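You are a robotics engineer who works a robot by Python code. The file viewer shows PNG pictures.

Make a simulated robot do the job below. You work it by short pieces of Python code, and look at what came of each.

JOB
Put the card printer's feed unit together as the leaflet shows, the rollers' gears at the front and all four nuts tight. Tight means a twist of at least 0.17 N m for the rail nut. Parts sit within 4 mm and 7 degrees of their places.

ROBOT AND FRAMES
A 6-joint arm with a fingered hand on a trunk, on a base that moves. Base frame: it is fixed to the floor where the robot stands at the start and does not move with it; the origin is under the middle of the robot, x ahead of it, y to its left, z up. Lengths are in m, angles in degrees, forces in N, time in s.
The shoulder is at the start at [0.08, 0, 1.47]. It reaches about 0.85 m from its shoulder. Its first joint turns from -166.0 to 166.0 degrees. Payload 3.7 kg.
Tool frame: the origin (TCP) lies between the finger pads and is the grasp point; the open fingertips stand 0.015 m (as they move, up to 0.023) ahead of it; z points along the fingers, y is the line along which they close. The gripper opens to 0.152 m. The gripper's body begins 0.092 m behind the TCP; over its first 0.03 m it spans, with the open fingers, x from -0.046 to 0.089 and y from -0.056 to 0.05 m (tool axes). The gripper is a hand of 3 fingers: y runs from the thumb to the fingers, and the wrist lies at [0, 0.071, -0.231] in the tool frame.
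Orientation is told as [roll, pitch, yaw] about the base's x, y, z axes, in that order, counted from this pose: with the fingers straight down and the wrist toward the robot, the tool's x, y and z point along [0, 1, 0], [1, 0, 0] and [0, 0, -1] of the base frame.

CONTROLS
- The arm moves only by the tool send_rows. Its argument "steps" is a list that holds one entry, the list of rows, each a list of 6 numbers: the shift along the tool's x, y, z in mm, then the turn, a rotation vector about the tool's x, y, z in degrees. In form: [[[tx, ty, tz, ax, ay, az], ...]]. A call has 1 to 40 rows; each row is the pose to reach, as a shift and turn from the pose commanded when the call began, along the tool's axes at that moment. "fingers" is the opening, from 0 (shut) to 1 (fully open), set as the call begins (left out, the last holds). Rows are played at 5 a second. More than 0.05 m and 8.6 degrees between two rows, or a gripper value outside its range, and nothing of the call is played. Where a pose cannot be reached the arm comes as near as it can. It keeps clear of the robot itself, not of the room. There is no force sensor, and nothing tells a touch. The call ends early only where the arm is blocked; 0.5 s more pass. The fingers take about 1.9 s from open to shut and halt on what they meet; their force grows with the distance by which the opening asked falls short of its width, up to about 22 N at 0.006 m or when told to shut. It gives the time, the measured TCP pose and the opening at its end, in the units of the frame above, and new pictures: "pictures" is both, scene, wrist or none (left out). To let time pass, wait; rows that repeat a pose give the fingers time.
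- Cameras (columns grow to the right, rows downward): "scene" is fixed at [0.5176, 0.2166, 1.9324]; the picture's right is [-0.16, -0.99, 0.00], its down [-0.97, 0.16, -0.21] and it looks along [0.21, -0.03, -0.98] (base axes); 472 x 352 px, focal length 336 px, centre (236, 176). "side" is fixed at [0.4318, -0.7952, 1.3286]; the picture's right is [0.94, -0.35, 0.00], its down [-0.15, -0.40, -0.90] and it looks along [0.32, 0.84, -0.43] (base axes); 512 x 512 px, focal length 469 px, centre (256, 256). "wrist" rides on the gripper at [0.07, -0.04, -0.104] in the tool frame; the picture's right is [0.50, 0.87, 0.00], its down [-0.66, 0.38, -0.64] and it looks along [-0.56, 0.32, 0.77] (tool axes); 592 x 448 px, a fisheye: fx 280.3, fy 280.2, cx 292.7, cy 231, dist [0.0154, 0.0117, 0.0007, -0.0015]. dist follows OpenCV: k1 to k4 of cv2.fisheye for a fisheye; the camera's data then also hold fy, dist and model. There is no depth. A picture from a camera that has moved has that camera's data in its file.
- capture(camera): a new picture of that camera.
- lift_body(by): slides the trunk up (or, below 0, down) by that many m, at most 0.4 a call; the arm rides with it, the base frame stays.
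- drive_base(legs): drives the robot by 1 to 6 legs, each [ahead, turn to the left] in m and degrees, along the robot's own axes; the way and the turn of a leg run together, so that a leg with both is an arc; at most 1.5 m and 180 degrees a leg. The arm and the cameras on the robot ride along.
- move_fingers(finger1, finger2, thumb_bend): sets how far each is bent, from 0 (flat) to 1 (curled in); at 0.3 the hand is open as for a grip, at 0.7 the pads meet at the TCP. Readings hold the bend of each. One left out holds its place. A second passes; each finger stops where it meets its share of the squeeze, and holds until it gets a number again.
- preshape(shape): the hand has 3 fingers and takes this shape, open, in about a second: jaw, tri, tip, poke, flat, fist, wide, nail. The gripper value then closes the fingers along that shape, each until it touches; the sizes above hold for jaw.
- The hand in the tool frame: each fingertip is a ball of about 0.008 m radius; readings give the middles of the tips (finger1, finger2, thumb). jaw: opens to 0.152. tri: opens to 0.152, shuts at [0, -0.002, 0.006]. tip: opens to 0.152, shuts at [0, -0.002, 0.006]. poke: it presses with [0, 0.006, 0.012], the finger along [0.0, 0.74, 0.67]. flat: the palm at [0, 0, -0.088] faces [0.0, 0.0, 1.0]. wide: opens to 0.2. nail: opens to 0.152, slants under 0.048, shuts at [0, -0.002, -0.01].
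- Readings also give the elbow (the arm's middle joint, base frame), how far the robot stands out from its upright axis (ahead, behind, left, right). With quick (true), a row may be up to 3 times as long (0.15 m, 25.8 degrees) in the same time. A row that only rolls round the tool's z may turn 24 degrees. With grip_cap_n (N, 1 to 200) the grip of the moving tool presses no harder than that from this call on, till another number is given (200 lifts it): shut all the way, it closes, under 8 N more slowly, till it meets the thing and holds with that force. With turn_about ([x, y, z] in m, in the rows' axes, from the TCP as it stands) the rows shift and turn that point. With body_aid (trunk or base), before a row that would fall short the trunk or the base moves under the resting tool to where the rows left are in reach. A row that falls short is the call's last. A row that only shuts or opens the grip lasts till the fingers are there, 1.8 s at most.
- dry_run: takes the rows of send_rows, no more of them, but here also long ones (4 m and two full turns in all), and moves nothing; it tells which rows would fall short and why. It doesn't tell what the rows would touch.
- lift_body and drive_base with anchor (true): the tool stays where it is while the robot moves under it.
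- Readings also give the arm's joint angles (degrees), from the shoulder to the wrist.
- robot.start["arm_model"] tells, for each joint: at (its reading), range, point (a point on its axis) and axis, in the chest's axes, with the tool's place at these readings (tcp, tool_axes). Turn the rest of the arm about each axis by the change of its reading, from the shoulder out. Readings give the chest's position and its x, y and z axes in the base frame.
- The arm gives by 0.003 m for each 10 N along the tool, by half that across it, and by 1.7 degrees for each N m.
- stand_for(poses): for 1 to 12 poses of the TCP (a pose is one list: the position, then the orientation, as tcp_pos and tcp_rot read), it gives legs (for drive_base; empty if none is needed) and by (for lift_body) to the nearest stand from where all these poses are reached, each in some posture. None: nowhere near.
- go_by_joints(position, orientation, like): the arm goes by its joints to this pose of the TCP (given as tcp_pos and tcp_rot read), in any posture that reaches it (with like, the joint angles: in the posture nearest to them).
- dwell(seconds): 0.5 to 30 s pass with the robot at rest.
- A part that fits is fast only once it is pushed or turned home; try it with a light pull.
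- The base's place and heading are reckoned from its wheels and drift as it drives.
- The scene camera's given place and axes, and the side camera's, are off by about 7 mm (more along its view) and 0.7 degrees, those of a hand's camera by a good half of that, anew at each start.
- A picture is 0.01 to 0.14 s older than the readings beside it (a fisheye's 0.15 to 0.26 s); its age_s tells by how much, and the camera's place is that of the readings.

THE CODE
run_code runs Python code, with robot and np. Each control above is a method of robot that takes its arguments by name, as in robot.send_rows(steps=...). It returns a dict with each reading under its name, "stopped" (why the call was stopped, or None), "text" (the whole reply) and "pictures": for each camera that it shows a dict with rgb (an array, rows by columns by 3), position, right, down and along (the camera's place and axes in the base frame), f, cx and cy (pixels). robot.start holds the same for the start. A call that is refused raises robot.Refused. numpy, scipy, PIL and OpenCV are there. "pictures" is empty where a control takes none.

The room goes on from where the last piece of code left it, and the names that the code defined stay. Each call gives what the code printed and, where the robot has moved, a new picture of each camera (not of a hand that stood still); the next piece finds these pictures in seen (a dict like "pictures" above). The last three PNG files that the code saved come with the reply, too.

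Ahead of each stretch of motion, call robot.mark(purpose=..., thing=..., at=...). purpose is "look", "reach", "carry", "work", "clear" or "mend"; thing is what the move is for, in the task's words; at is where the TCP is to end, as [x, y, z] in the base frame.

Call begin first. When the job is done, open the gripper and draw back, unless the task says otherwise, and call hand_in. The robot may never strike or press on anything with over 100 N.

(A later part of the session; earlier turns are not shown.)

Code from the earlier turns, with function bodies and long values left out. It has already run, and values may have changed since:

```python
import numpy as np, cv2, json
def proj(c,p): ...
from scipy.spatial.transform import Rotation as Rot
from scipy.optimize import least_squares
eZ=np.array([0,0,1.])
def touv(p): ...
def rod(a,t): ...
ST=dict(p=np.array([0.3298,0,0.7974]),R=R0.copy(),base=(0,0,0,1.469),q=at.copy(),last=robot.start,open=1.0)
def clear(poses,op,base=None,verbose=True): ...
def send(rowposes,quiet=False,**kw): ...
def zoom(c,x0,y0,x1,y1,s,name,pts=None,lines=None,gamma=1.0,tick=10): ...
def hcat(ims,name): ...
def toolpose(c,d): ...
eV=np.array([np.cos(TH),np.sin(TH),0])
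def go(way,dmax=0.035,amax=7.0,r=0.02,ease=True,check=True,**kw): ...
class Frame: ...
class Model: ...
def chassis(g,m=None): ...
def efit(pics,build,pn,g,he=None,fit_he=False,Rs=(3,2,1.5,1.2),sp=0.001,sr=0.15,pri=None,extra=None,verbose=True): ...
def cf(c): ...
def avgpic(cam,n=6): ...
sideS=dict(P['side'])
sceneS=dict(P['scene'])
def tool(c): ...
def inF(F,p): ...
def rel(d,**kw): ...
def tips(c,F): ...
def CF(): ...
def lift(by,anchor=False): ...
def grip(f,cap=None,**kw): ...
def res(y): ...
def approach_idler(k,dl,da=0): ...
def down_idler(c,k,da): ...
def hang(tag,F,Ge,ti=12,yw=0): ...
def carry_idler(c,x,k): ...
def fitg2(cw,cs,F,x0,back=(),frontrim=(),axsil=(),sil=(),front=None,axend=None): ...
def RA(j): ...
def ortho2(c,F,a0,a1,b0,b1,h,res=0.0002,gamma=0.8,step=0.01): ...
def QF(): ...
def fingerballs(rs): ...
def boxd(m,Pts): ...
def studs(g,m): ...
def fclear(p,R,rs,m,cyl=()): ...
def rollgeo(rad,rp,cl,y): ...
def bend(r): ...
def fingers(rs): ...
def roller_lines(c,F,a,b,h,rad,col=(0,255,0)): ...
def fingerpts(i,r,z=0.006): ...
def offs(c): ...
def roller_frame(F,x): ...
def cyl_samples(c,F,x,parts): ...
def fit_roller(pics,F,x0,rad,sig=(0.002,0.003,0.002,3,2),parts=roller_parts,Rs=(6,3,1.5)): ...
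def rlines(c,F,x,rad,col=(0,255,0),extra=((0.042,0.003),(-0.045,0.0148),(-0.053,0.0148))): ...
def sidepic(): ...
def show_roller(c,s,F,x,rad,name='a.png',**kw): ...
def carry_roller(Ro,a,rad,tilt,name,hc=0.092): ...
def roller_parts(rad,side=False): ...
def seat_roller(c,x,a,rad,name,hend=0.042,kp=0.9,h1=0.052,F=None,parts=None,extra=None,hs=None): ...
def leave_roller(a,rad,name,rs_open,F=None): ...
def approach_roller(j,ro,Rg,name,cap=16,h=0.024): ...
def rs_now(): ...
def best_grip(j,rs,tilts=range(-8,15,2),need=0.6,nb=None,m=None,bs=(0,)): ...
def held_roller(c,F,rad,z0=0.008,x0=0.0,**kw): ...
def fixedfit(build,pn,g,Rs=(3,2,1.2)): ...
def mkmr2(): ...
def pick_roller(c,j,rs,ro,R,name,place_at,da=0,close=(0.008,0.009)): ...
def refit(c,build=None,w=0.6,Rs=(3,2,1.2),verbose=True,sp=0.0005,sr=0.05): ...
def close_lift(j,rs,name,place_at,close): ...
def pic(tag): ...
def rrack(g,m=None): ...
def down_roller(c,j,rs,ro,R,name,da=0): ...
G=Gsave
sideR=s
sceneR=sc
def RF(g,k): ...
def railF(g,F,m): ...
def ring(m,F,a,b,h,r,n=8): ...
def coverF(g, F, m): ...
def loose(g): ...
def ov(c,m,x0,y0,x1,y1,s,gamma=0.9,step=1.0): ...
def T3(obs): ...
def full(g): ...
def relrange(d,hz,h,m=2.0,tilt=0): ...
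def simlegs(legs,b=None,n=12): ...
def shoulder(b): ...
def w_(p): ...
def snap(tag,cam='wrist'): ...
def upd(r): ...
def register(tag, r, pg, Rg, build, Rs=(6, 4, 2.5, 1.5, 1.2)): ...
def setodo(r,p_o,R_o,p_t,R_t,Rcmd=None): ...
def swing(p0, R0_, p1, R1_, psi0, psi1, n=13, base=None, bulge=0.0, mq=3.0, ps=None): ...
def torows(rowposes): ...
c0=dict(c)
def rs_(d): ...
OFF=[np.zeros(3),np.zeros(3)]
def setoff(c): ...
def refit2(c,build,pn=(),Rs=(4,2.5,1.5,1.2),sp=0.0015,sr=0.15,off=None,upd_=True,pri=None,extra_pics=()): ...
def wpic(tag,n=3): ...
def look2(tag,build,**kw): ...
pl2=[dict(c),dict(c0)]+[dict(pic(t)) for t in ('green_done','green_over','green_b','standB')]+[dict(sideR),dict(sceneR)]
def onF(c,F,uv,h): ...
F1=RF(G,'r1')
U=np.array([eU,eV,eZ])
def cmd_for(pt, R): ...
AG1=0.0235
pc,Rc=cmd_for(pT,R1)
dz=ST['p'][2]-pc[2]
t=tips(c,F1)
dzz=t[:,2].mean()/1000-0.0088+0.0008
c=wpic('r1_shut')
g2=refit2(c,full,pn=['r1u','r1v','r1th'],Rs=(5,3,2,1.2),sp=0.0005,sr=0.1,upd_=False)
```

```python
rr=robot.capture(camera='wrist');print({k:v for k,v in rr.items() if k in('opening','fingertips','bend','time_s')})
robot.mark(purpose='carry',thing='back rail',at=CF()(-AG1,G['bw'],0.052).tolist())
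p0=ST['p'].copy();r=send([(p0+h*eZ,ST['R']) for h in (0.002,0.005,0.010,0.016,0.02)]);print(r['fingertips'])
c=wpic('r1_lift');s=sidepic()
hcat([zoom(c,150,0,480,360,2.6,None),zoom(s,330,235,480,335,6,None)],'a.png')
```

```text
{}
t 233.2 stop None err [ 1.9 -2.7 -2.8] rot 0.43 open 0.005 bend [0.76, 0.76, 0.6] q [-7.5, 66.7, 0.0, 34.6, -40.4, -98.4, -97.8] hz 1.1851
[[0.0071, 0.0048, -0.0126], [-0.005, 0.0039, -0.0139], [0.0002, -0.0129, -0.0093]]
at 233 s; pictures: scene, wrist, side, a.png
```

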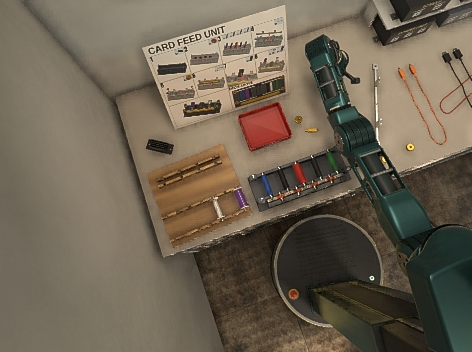

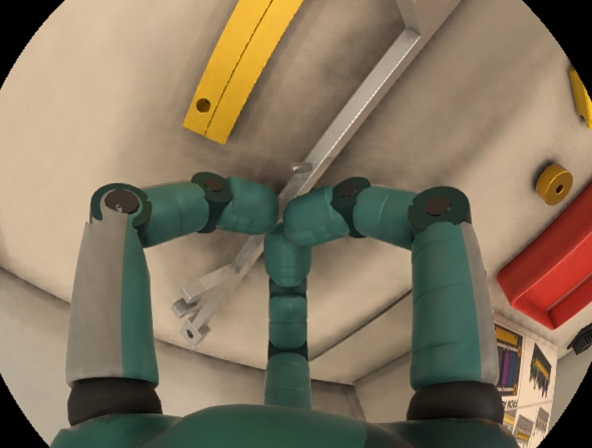

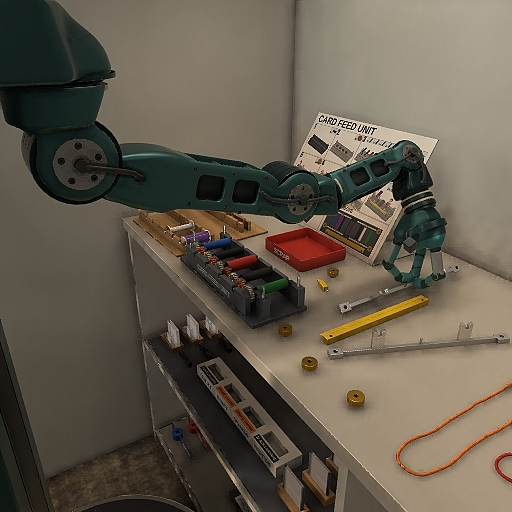

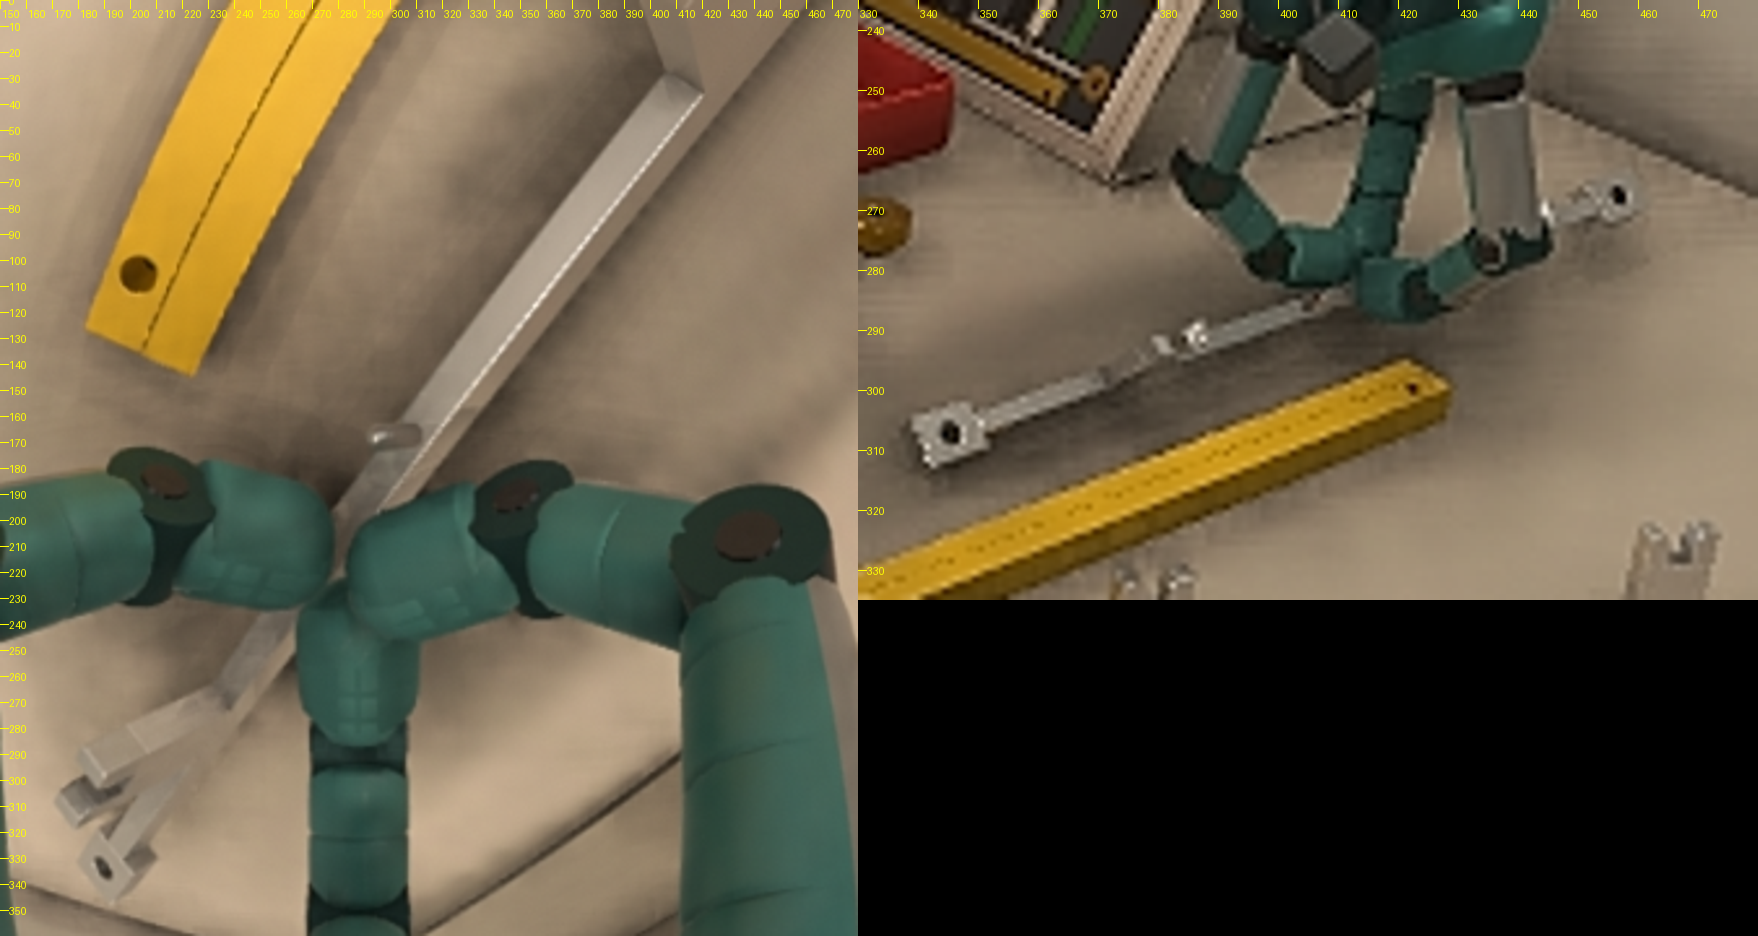

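```python
def F6(g,k):
    F=Frame(g[k+'u'],g[k+'v'],g[k+'th'],g[k+'z']);M=F.M
    Rr=rod(M[1],np.radians(-g[k+'pth']))@rod(M[0],np.radians(g[k+'rth']))   # pth>0: +a end up ; rth>0: +b side up
    F.M=M@Rr.T;return F
def heldrail(g):
    m=Model();return railF(g,F6(g,'h'),m)
def withheld(g):
    m=chassis(g);railF(g,F6(g,'h'),m);railF(g,RF(g,'r2'),m);coverF(g,RF(g,'cv_'),m);return m
def rest(g):
    m=chassis(g);railF(g,RF(g,'r2'),m);coverF(g,RF(g,'cv_'),m);return m
sideS['d']=pl2[-2]['d'].copy();sceneS['d']=pl2[-1]['d'].copy()
def sidepic():
    s=avgpic('side',6);s['d']=sideS['d'].copy();s['d0']=s['d'].copy();s['tag']='side';return s
s=sidepic();refit2(c,rest,Rs=(4,3,2,1.2),sp=0.0007,sr=0.1,upd_=False)
HP=['hu','hv','hz','hth','hpth','hrth']
def ptfit(obs,x0,Ff=F6):
    g=dict(G)
    def res(x):
        g.update(zip(HP,x));F=Ff(g,'h');return np.concatenate([(proj(cf(k),F(*P_))[0]-uv) for k,P_,uv in obs]+[(x-x0)/[0.02,0.02,0.02,10,10,40]])
    o=least_squares(res,x0,x_scale=[1e-3]*3+[1]*3);print(o.x,o.fun.round(1));return dict(zip(HP,o.x))
H=G['rH']
obs=[(s,(-0.145,0,H),(345.4,307.1)),(s,(0.145,0,H),(456.7,267.6)),(c,(0.145,0,H),(189.8,333.5)),(c,(-0.065,-0.003,H),(407.5,27.5)),(c,(-0.065,0.003,H),(420,36)),(c,(0.065,0,0.042),(185,295)),(c,(0,0,H),(309,167))]
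G.update(ptfit(obs,np.array([0.207,0.253,0.003,89.6,0,45])))
g2=refit2(c,withheld,pn=HP,Rs=(2.5,1.5,1.2),sp=0.0007,sr=0.1,upd_=False,extra_pics=[s]);G.update({k:g2[k] for k in HP})
FH=F6(G,'h');print('tips in rail',tips(c,FH),'tips in bench rail frame',tips(c,F1))
for P_ in ((-0.145,-0.008,0),(0.145,-0.008,0),(0.024,-0.003,0),(0.024,0.003,0),(0.024,-0.003,H),(0.024,0.003,H),(-0.075,-0.003,0.042)): print(P_,(inF(F1,FH(*P_))*1000).round(1))
hcat([ov(c,withheld(G),150,0,480,360,2.6),ov(s,withheld(G),330,235,480,335,6)],'a.png')
```

```text
r1_lift n 82 mad 0.38 d [-2.6 -7.3  3.4] [-0.01  0.04 -0.52]
r1_lift true-cmd uvh [ 7.5 -3.6  0.4] [-0.27  0.35 -0.6 ]
[ 0.2039  0.2521  0.0103 86.5463  2.6524 37.    ] [ 0.3 -1.   0.1 -1.5 -0.8  0.5 -0.7 -0.5  0.9  0.   1.4 -1.1 -0.9  0.6 -0.2 -0.   0.4 -0.3  0.3 -0.2]
r1_lift n 296 mad 0.20 d [-0.6 -6.9 -1. ] [ 0.07 -0.07 -0.43]
side n 782 mad 0.25 d [ -8.2 -13.1   2.1] [-0.47  0.2  -0.78]
r1_lift true-cmd uvh [ 7.5 -1.6 -3.9] [-0.15  0.41 -0.51]
{'hu': 204.58, 'hv': 249.37, 'hz': 10.01, 'hth': 86.84, 'hpth': 2.46, 'hrth': 38.45}
tips in rail [[22.1 13.1  6.7]
 [34.3 13.3  7.5]
 [29.7 -2.8 14.6]] tips in bench rail frame [[18.2  7.8 29.3]
 [30.3  6.9 30.6]
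 [25.  -9.9 26. ]]
(-0.145, -0.008, 0) [-148.4    3.4    3.8]
(0.145, -0.008, 0) [141.  -10.4  16.3]
(0.024, -0.003, 0) [20.3 -0.7 14.2]
(0.024, 0.003, 0) [20.3  4.  17.9]
(0.024, -0.003, 0.009) [19.7 -6.3 21.2]
(0.024, 0.003, 0.009) [19.8 -1.6 25. ]
(-0.075, -0.003, 0.042) [-81.2 -22.1  42.8]
at 233 s; pictures: a.png
```

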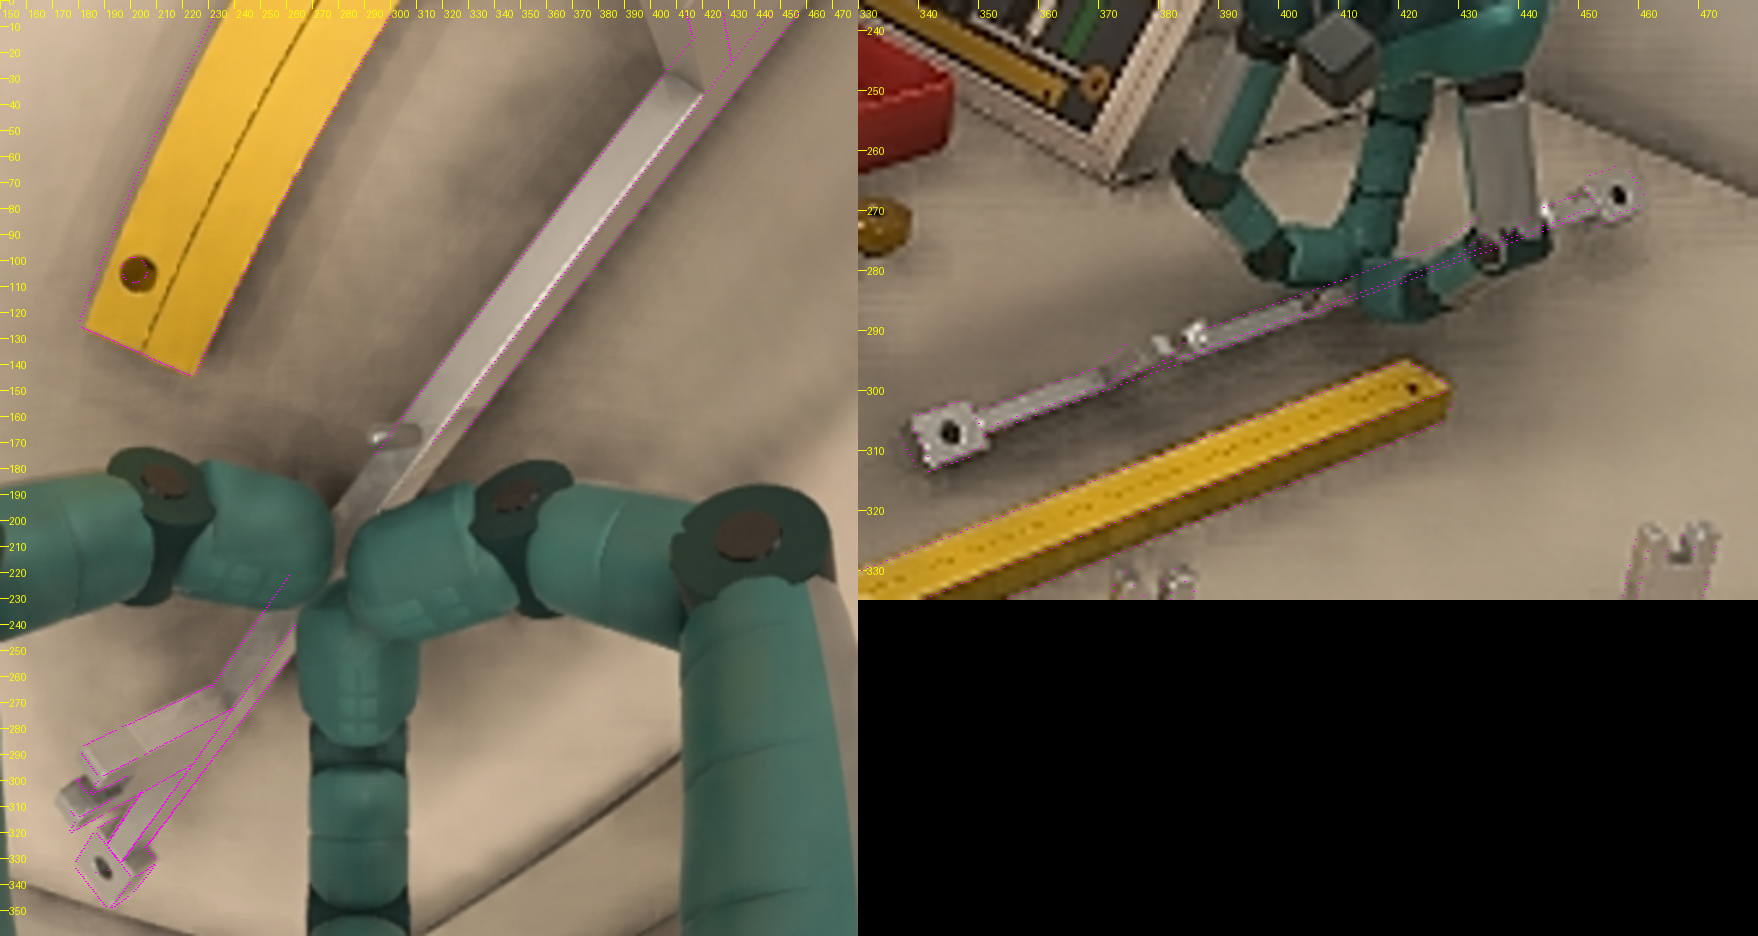

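```python
setoff(c)
def inhand(c,F):
    p,R=tool(c);return R.T@(F.o-p),R.T@F.M.T
def tool_for(Fd,ih):
    R=Fd.M.T@ih[1].T;return Fd.o-R@ih[0],R
def FD(u,v,z,th,p=0,r=0): return F6(dict(du=u,dv=v,dz=z,dth=th,dpth=p,drth=r),'d')
ih=inhand(c,FH)
Fd=FD(0.193,0.236,G['bz']+0.008*np.sin(np.radians(24)),87.5,0,24)
pc,Rc=cmd_for(*tool_for(Fd,ih));print(touv(pc),touv(ST['p']))
qs=clear([(pc+0.004*eZ,Rc),(pc,Rc)],0.05)
for t in ('idl2_lift','idl3_lift','idl4_lift','nail_shut','nail_lift'): print(t,pic(t)['last']['fingertips'],pic(t)['last']['opening'])
```

```text
[0.1851 0.2665 0.0022] [0.197  0.2798 0.0156]
clear {'bench': -0.009, 'rail2': 0.06, 'leaf': 0.041}
qmin [ -14.   66.    0.   27.  -55. -100.  -92.] qmax [-14.  66.   0.  28. -55. -99. -92.] nan 0 maxstep 1.3
idl2_lift [[0.0096, 0.0052, -0.0102], [-0.0098, 0.0053, -0.0099], [0.0006, -0.0143, -0.012]] 0.0099
idl3_lift [[0.0099, 0.0063, -0.0111], [-0.0115, 0.0065, -0.0101], [-0.0001, -0.0139, -0.0092]] 0.0094
idl4_lift [[0.0088, 0.0052, -0.0107], [-0.0115, 0.0068, -0.0097], [0.0002, -0.012, -0.0096]] 0.0087
nail_shut [[0.0124, 0.0076, -0.0101], [-0.0131, 0.0066, -0.0088], [0.0006, -0.0142, -0.0097]] 0.0129
nail_lift [[0.009, 0.0049, -0.0106], [-0.0126, 0.0085, -0.0093], [0.0001, -0.0101, -0.0116]] 0.0085
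at 233 s; pictures: none, as the robot has not moved
```

```python
robot.mark(purpose='mend',thing='back rail',at=pc.tolist())
way=[]
for t,zz in ((0.35,0.0085),(0.7,0.005),(1,0.0025)):
    rl=38.4+(24-38.4)*t;Fi=FD(G['hu']+(0.193-G['hu'])*t,G['hv']+(0.236-G['hv'])*t,G['bz']+0.008*np.sin(np.radians(rl))+zz,G['hth']+(87.5-G['hth'])*t,G['hpth']*(1-t),rl)
    way.append(cmd_for(*tool_for(Fi,ih)))
r=go(way,dmax=0.005,amax=3,r=0.002);print(r['fingertips'])
def predict(c,ih):
    p,R=tool(c);o=touv(p+R@ih[0]);M=U@(R@ih[1])   # columns: rail axes in bench coords
    th=np.degrees(np.arctan2(M[1,0],M[0,0]));pt_=np.degrees(np.arcsin(M[2,0]));rl=np.degrees(np.arctan2(M[2,1],M[2,2]))
    G.update(hu=o[0],hv=o[1],hz=o[2],hth=th,hpth=pt_,hrth=rl)
def lookheld(tag,ih,rest_,with_,Rs=(4,2.5,1.5,1.2),side=True,sp=0.0007,sr=0.1):
    c=wpic(tag);s=sidepic();refit2(c,rest_,Rs=(4,2.5,1.5),sp=sp,sr=sr);predict(c,ih);print('pred',np.round([G[k]*(1 if k.endswith('th') else 1000) for k in HP],2))
    g2=refit2(c,with_,pn=HP,Rs=Rs,sp=sp,sr=sr,extra_pics=[s] if side else [],pri=dict(hrth=5));G.update({k:g2[k] for k in HP});return c,s
c,s=lookheld('r1_back',ih,rest,withheld);FH=F6(G,'h')
for P_ in ((-0.145,-0.008,0),(0.145,-0.008,0)): print(P_,(touv(FH(*P_))[2]-G['bz'])*1000)
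print(tips(c,FH),tips(c,F1))
hcat([ov(c,withheld(G),150,0,480,360,2.6),ov(s,withheld(G),320,235,470,335,6)],'a.png')
```

```text
t 235.0 stop None err [ 3.4 -2.1 -0.3] rot 0.13 open 0.0037 bend [0.76, 0.76, 0.61] q [-14.1, 67.2, 0.0, 26.1, -54.6, -98.4, -91.5] hz 1.1852
[[0.0071, 0.0048, -0.0126], [-0.006, 0.0029, -0.0125], [0.0008, -0.012, -0.0081]]
r1_back n 43 mad 0.12 d [-3.1 -6.4 -4. ] [ 0.26  0.24 -0.48]
r1_back true-cmd uvh [ 8.5 -2.1 -3.9] [-0.16  0.41 -0.5 ]
pred [194.04 235.42   0.83  87.52  -0.01  24.  ]
r1_back n 203 mad 0.31 d [-3.2 -6.4 -4. ] [ 0.27  0.21 -0.46]
side n 785 mad 0.25 d [ -8.2 -13.1   2.1] [-0.47  0.2  -0.78]
r1_back true-cmd uvh [ 8.5 -2.3 -3.8] [-0.13  0.42 -0.48]
{'hu': 193.88, 'hv': 236.32, 'hz': 0.25, 'hth': 86.85, 'hpth': -0.6, 'hrth': 24.79}
(-0.145, -0.008, 0) 3.4090491060677586
(0.145, -0.008, 0) 0.37780859745395035
[[20.9 13.6  7.3]
 [34.1 12.4  7.6]
 [28.  -2.1 14. ]] [[ 4.7 21.6 17.3]
 [17.8 19.8 17. ]
 [10.9  4.2 16.7]]
at 235 s; pictures: scene, wrist, side, a.png
```

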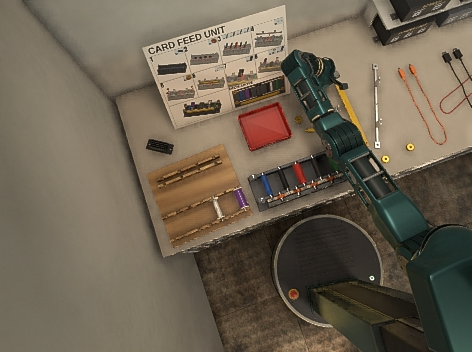

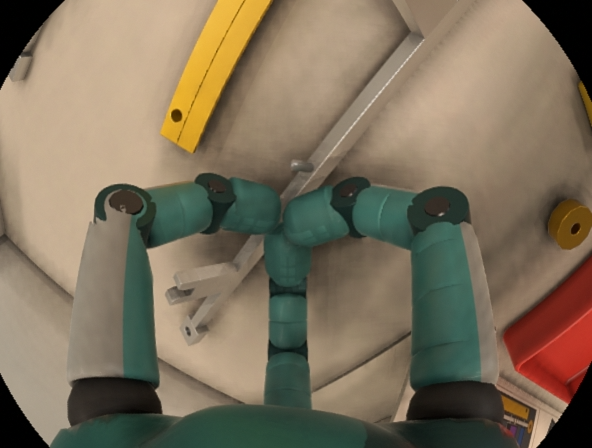

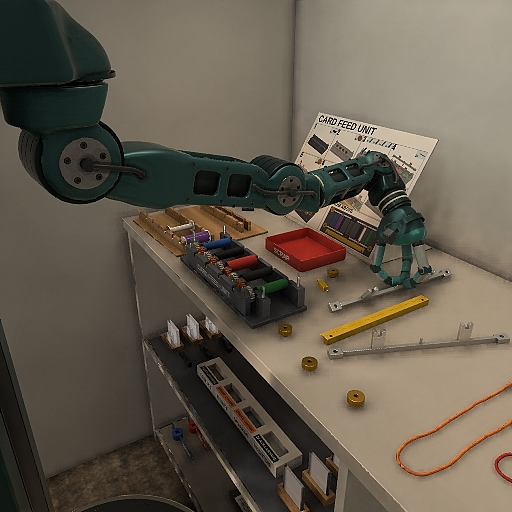

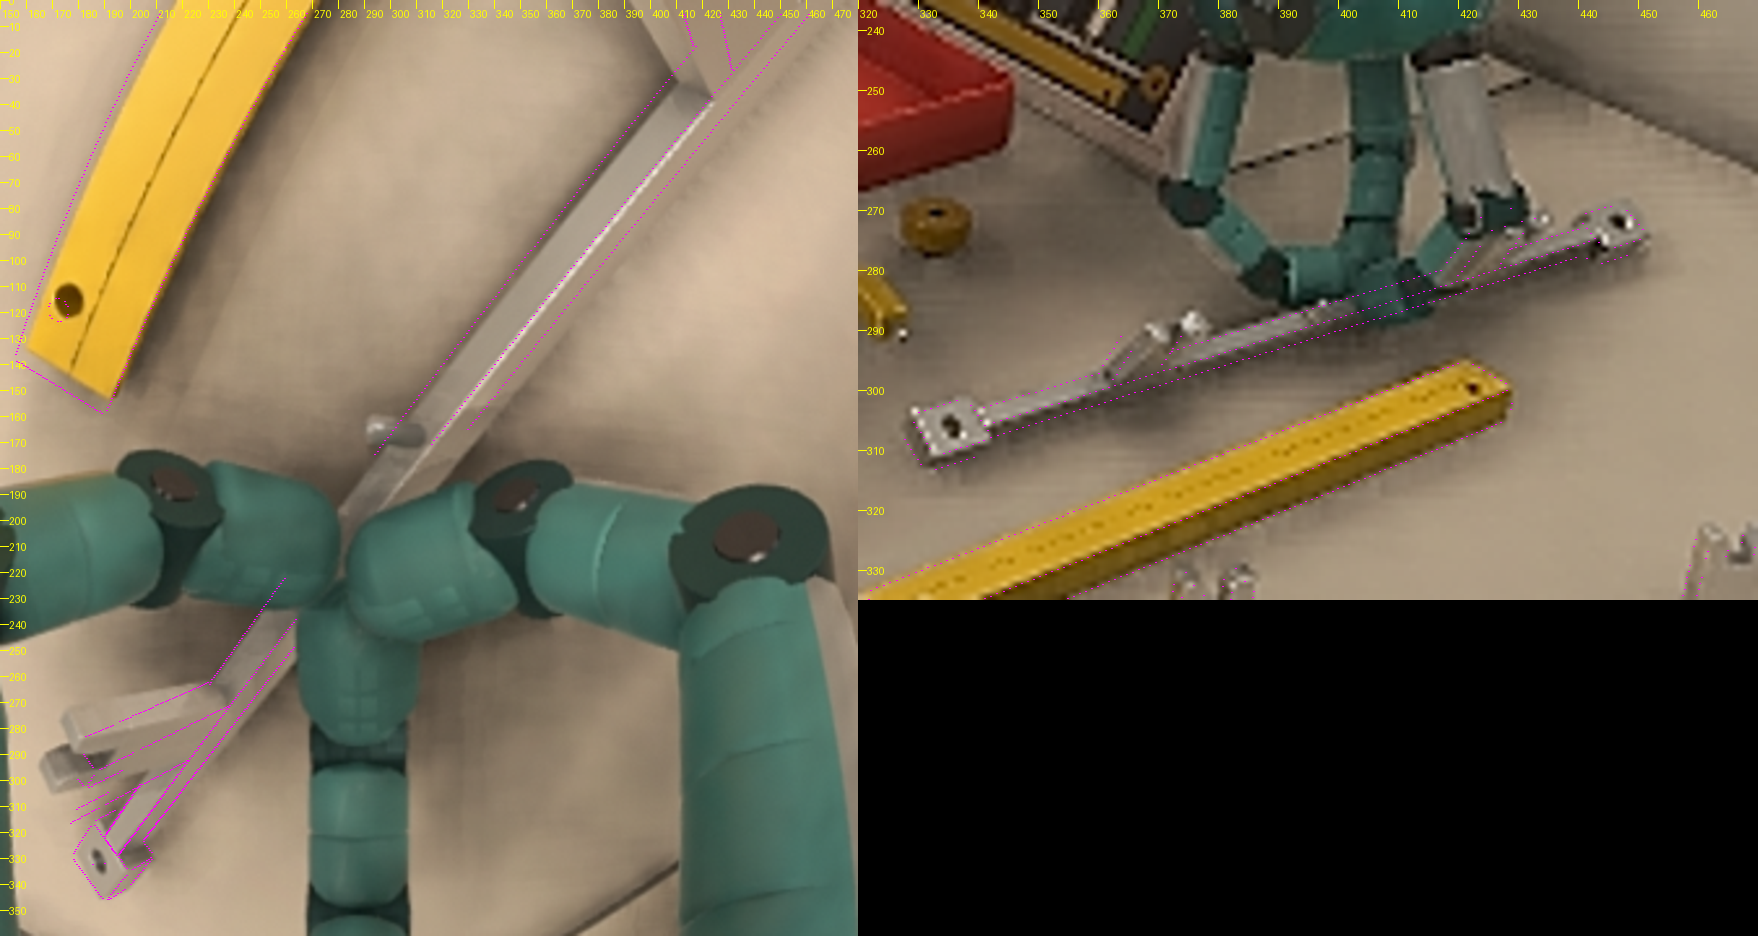

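```python
FC=RF(G,'cv_')
def posefit(c,obs,sp=0.002,sr=0.15,off=None):
    off=off or OFF;p,R=toolpose(c,np.zeros(6));pg=c['cp']+off[0];Rg=Rot.from_rotvec(off[1]).as_matrix()@c['cR']
    d0=np.r_[pg-p,np.degrees(Rot.from_matrix(Rg@R.T).as_rotvec())];k=dict(c)
    def res(y):
        k['d']=d0+y*np.r_[[sp]*3,[sr]*3];return np.r_[np.concatenate([(proj(cf(k),P_)[0]-uv)/0.5 for P_,uv in obs]),y]
    o=least_squares(res,np.zeros(6));res(o.x);c['d']=k['d'];setoff(c);print('posefit',(U@OFF[0]*1000).round(1),np.degrees(U@OFF[1]).round(2),o.fun[:-6].round(1))
posefit(c,[(FC(0.112,0,0.012),(176.5,115.5)),(FC(0.124,-0.005,0.012),(160.5,133)),(FC(0.124,0.015,0.012),(192.5,153))])
obs=[(s,(-0.145,0,H),(335.6,305.9)),(s,(0.145,0,H),(446.8,271.9)),(c,(0.145,0,H),(188,330.8)),(c,(-0.065,-0.003,H),(411,31.5)),(c,(-0.065,0.003,H),(423.5,38.5)),(c,(0.065,0,0.042),(180.5,280)),(c,(0,0,H),(310,167.5))]
G.update(ptfit(obs,np.array([G[k] for k in HP])))
g2=refit2(c,withheld,pn=HP,Rs=(2,1.5,1.2),sp=0.0005,sr=0.1,extra_pics=[s]);G.update({k:g2[k] for k in HP});FH=F6(G,'h')
for P_ in ((-0.145,-0.008,0),(0.145,-0.008,0)): print(P_,(touv(FH(*P_))[2]-G['bz'])*1000)
print(tips(c,FH),tips(c,F1))
hcat([ov(c,withheld(G),150,0,480,360,2.6),ov(s,withheld(G),320,235,470,335,6)],'a.png')
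```

```text
posefit [ 6.3 -2.3  2.4] [-0.13  0.35 -0.47] [-0.3 -1.1 -1.5  0.   1.7  1.2]
[ 0.1901  0.2398  0.0019 86.4352  0.2284 32.603 ] [-0.1 -0.7 -0.4 -1.1 -0.  -0.2 -0.5 -0.4  0.2  0.6  0.  -0.1  0.1 -0.3 -0.2  0.2  0.1 -0.   0.1  0.2]
r1_back n 338 mad 0.40 d [-4.  -4.2  2.3] [ 0.09  0.18 -0.48]
side n 777 mad 0.26 d [ -8.2 -13.1   2.1] [-0.47  0.2  -0.78]
r1_back true-cmd uvh [ 6.2 -2.7  2.4] [-0.13  0.23 -0.5 ]
{'hu': 189.61, 'hv': 239.18, 'hz': 1.1, 'hth': 86.5, 'hpth': 0.78, 'hrth': 33.8}
(-0.145, -0.008, 0) -0.31708652420426187
(0.145, -0.008, 0) 3.614334656719782
[[18.  15.6 10.2]
 [31.2 14.3 10.5]
 [25.2  1.1 19.2]] [[ 4.2 24.  23.5]
 [17.3 22.1 23.2]
 [10.4  6.6 23. ]]
at 235 s; pictures: a.png
```

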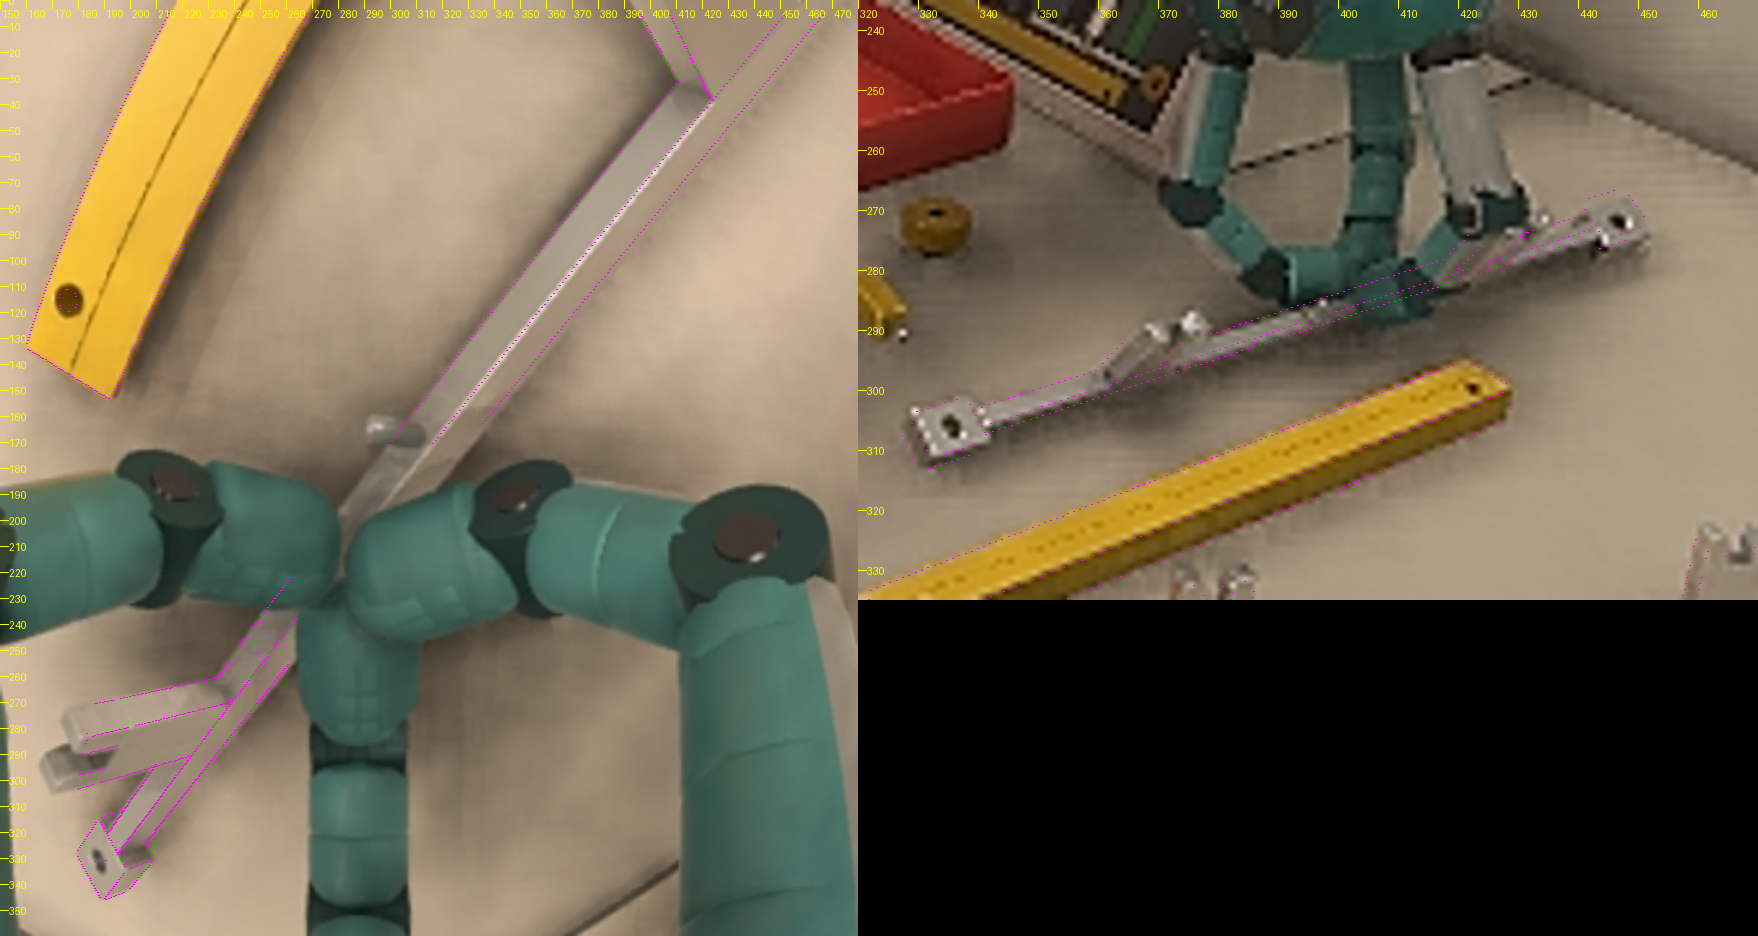

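```python
pl3=[dict(pic(t)) for t in ('r1_low','r1_touch','r1_down','green_done','green_b','standB')]+[dict(c0)]
for k in pl3: k['d0']=k['d'].copy()
pn3=['cv_u','cv_v','cv_th','cb0','cb1','cl','ch','r1u','r1v','r1th','rbw','ut','uh','rH']
g2,_=efit(pl3+[dict(sideR,d=sideS['d'],d0=sideS['d']),dict(sceneR,d=sceneS['d'],d0=sceneS['d'])],full,pn3,G,Rs=(3,2,1.5,1.2),sp=0.001,sr=0.1,pri={k:0.001 for k in pn3 if not k.endswith('th')})
print({k:round(float(g2[k])*(1 if k.endswith('th') else 1000),2) for k in pn3})
for k in pl3[:3]: p,R=tool(k);print(k['tag'],(U@(p-k['cp'])*1000).round(1))
G.update({k:g2[k] for k in pn3})
g2=refit2(c,withheld,pn=HP,Rs=(3,2,1.5,1.2),sp=0.001,sr=0.1,extra_pics=[s],off=[np.array([7,-2.3,-1.0])@U/1000,OFF[1]]);G.update({k:g2[k] for k in HP});FH=F6(G,'h')
for P_ in ((-0.145,-0.008,0),(0.145,-0.008,0)): print(P_,(touv(FH(*P_))[2]-G['bz'])*1000)
print(tips(c,FH),tips(c,F1))
hcat([ov(c,withheld(G),150,0,480,360,2.6),ov(s,withheld(G),320,235,470,335,6)],'a.png')
```

```text
r1_low n 475 mad 0.17 d [-2.9 -6.6  0.9] [ 0.05  0.02 -0.6 ]
r1_touch n 434 mad 0.20 d [-3.1 -6.4  0.8] [ 0.1  0.1 -0.6]
r1_down n 443 mad 0.19 d [-3.5 -5.6  1.2] [-0.06  0.17 -0.56]
green_done n 1110 mad 0.20 d [0.1 2.  0.5] [-0.11 -0.28  0.13]
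green_b n 1029 mad 0.18 d [0.3 1.7 0.3] [-0.14 -0.2   0.22]
standB n 1264 mad 0.30 d [-6.4 -0.2  0.8] [ 0.03 -0.17  0.6 ]
r1_high n 477 mad 0.23 d [-3.1 -4.3  1.2] [-0.17  0.45 -0.57]
side n 795 mad 0.18 d [ -7.9 -12.9   2.4] [-0.49  0.2  -0.75]
scene n 455 mad 0.22 d [-7.4 11.5  6.4] [ 0.62 -0.32 -0.62]
{'cv_u': 256.78, 'cv_v': 138.75, 'cv_th': 89.87, 'cb0': -4.38, 'cb1': 14.71, 'cl': 123.69, 'ch': 12.39, 'r1u': 207.31, 'r1v': 252.81, 'r1th': 89.57, 'rbw': 3.25, 'ut': 3.25, 'uh': 43.06, 'rH': 9.34}
r1_low [ 7.7 -3.4 -0.6]
r1_touch [ 7.3 -2.8 -1.2]
r1_down [ 6.8 -2.7 -2.2]
r1_back n 351 mad 0.12 d [-3.1 -5.4 -0.3] [ 0.14  0.21 -0.45]
side n 780 mad 0.20 d [ -8.2 -13.1   2.1] [-0.47  0.2  -0.78]
r1_back true-cmd uvh [ 7.5 -2.  -0.1] [-0.15  0.29 -0.47]
{'hu': 190.42, 'hv': 240.25, 'hz': -0.32, 'hth': 86.42, 'hpth': 0.11, 'hrth': 35.3}
(-0.145, -0.008, 0) -0.2318709042906696
(0.145, -0.008, 0) 0.3362627153520271
[[17.5 15.   9.4]
 [30.7 13.8  9.7]
 [24.7  0.7 18.8]] [[ 4.9 22.7 21. ]
 [18.  20.8 20.7]
 [11.2  5.3 20.5]]
at 235 s; pictures: a.png
```

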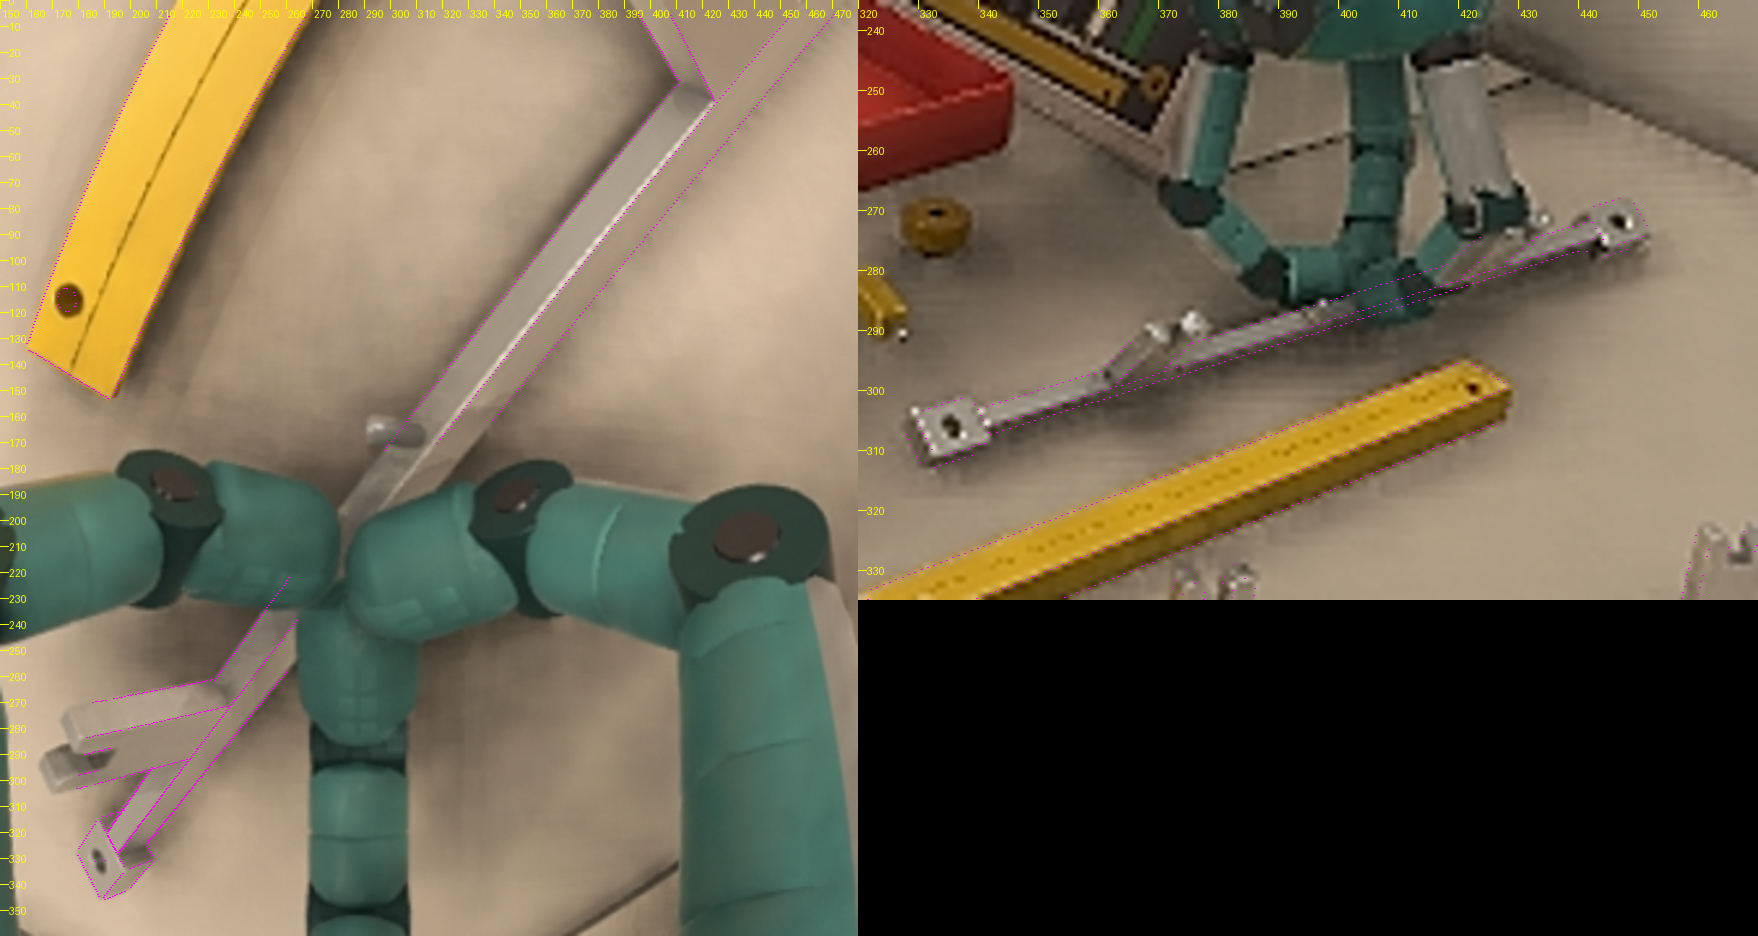

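```python
ih=inhand(c,FH);E0=FH(0,-0.008,0);p,R=tool(c)
way=[]
for t in (0.33,0.66,1):
    Q=rod(FH.M[0],np.radians(-12*t));way.append(cmd_for(E0+Q@(p-E0)-0.0005*eZ,Q@R))
qs=clear(way,0.05);print(qs.round(0))
d=robot.dry_run(steps=[torows(way)]);print(d['text'][:300])
```

```text
clear {'bench': -0.009, 'leaf': 0.018}
code9:70: RuntimeWarning: All-NaN slice encountered
  print('qmin',np.nanmin(qs,0).round(0),'qmax',np.nanmax(qs,0).round(0),'nan',int(np.isnan(qs[:,0]).sum()),'maxstep',np.nanmax(np.abs(np.diff(qs,axis=0))).round(1) if len(qs)>1 else 0)
qmin [nan nan nan nan nan nan nan] qmax [nan nan nan nan nan nan nan] nan 3 maxstep nan
[[nan nan nan nan nan nan nan]
 [nan nan nan nan nan nan nan]
 [nan nan nan nan nan nan nan]]
would fall short: row 2, 3 (row 2: the arm is stretched; short by 0.002 m and 4.0 degrees; the last pose is in reach with the trunk moved by -0.05 m; with body_aid the robot looks for a place from which the rows are in reach)
fingertips at the last pose, as now bent (base frame): [[1.004, -0.13, 0.8
at 235 s; pictures: scene, wrist, side
```

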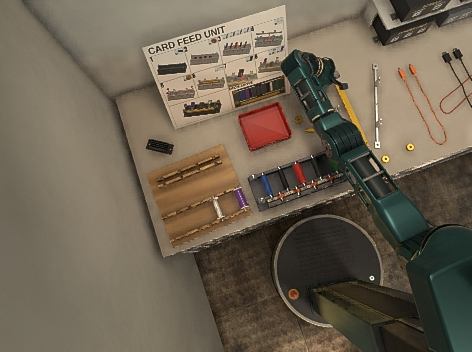

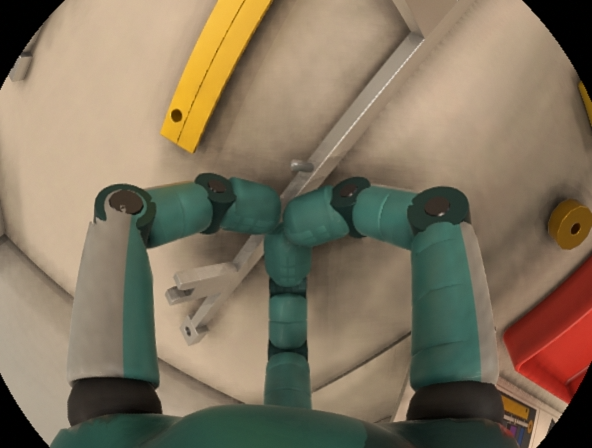

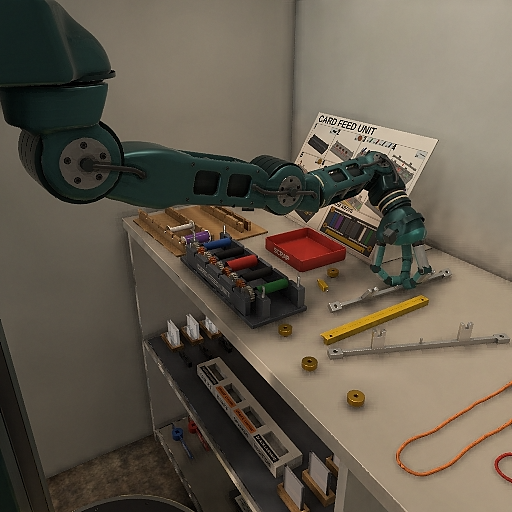

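```python
bdir=np.cross(eZ,FH.M[0]);bdir/=np.linalg.norm(bdir);p0=ST['p'].copy()
r=send([(p0+bdir*x-eZ*z,ST['R']) for x,z in ((0.0007,0.0005),(0.002,0.0009),(0.0035,0.0013),(0.005,0.0016))]);print(r['fingertips'])
c=wpic('r1_back2');s=sidepic()
hcat([zoom(c,150,0,480,360,2.6,None),zoom(s,320,235,470,335,6,None)],'a.png')
```

```text
t 236.0 stop None err [ 1.6 -3.1  1.4] rot 0.08 open 0.0037 bend [0.76, 0.76, 0.61] q [-14.6, 67.9, 0.0, 24.2, -54.5, -98.3, -90.2] hz 1.1852
[[0.0071, 0.0048, -0.0126], [-0.006, 0.0029, -0.0125], [0.0, -0.013, -0.008]]
at 236 s; pictures: scene, wrist, side, a.png
```

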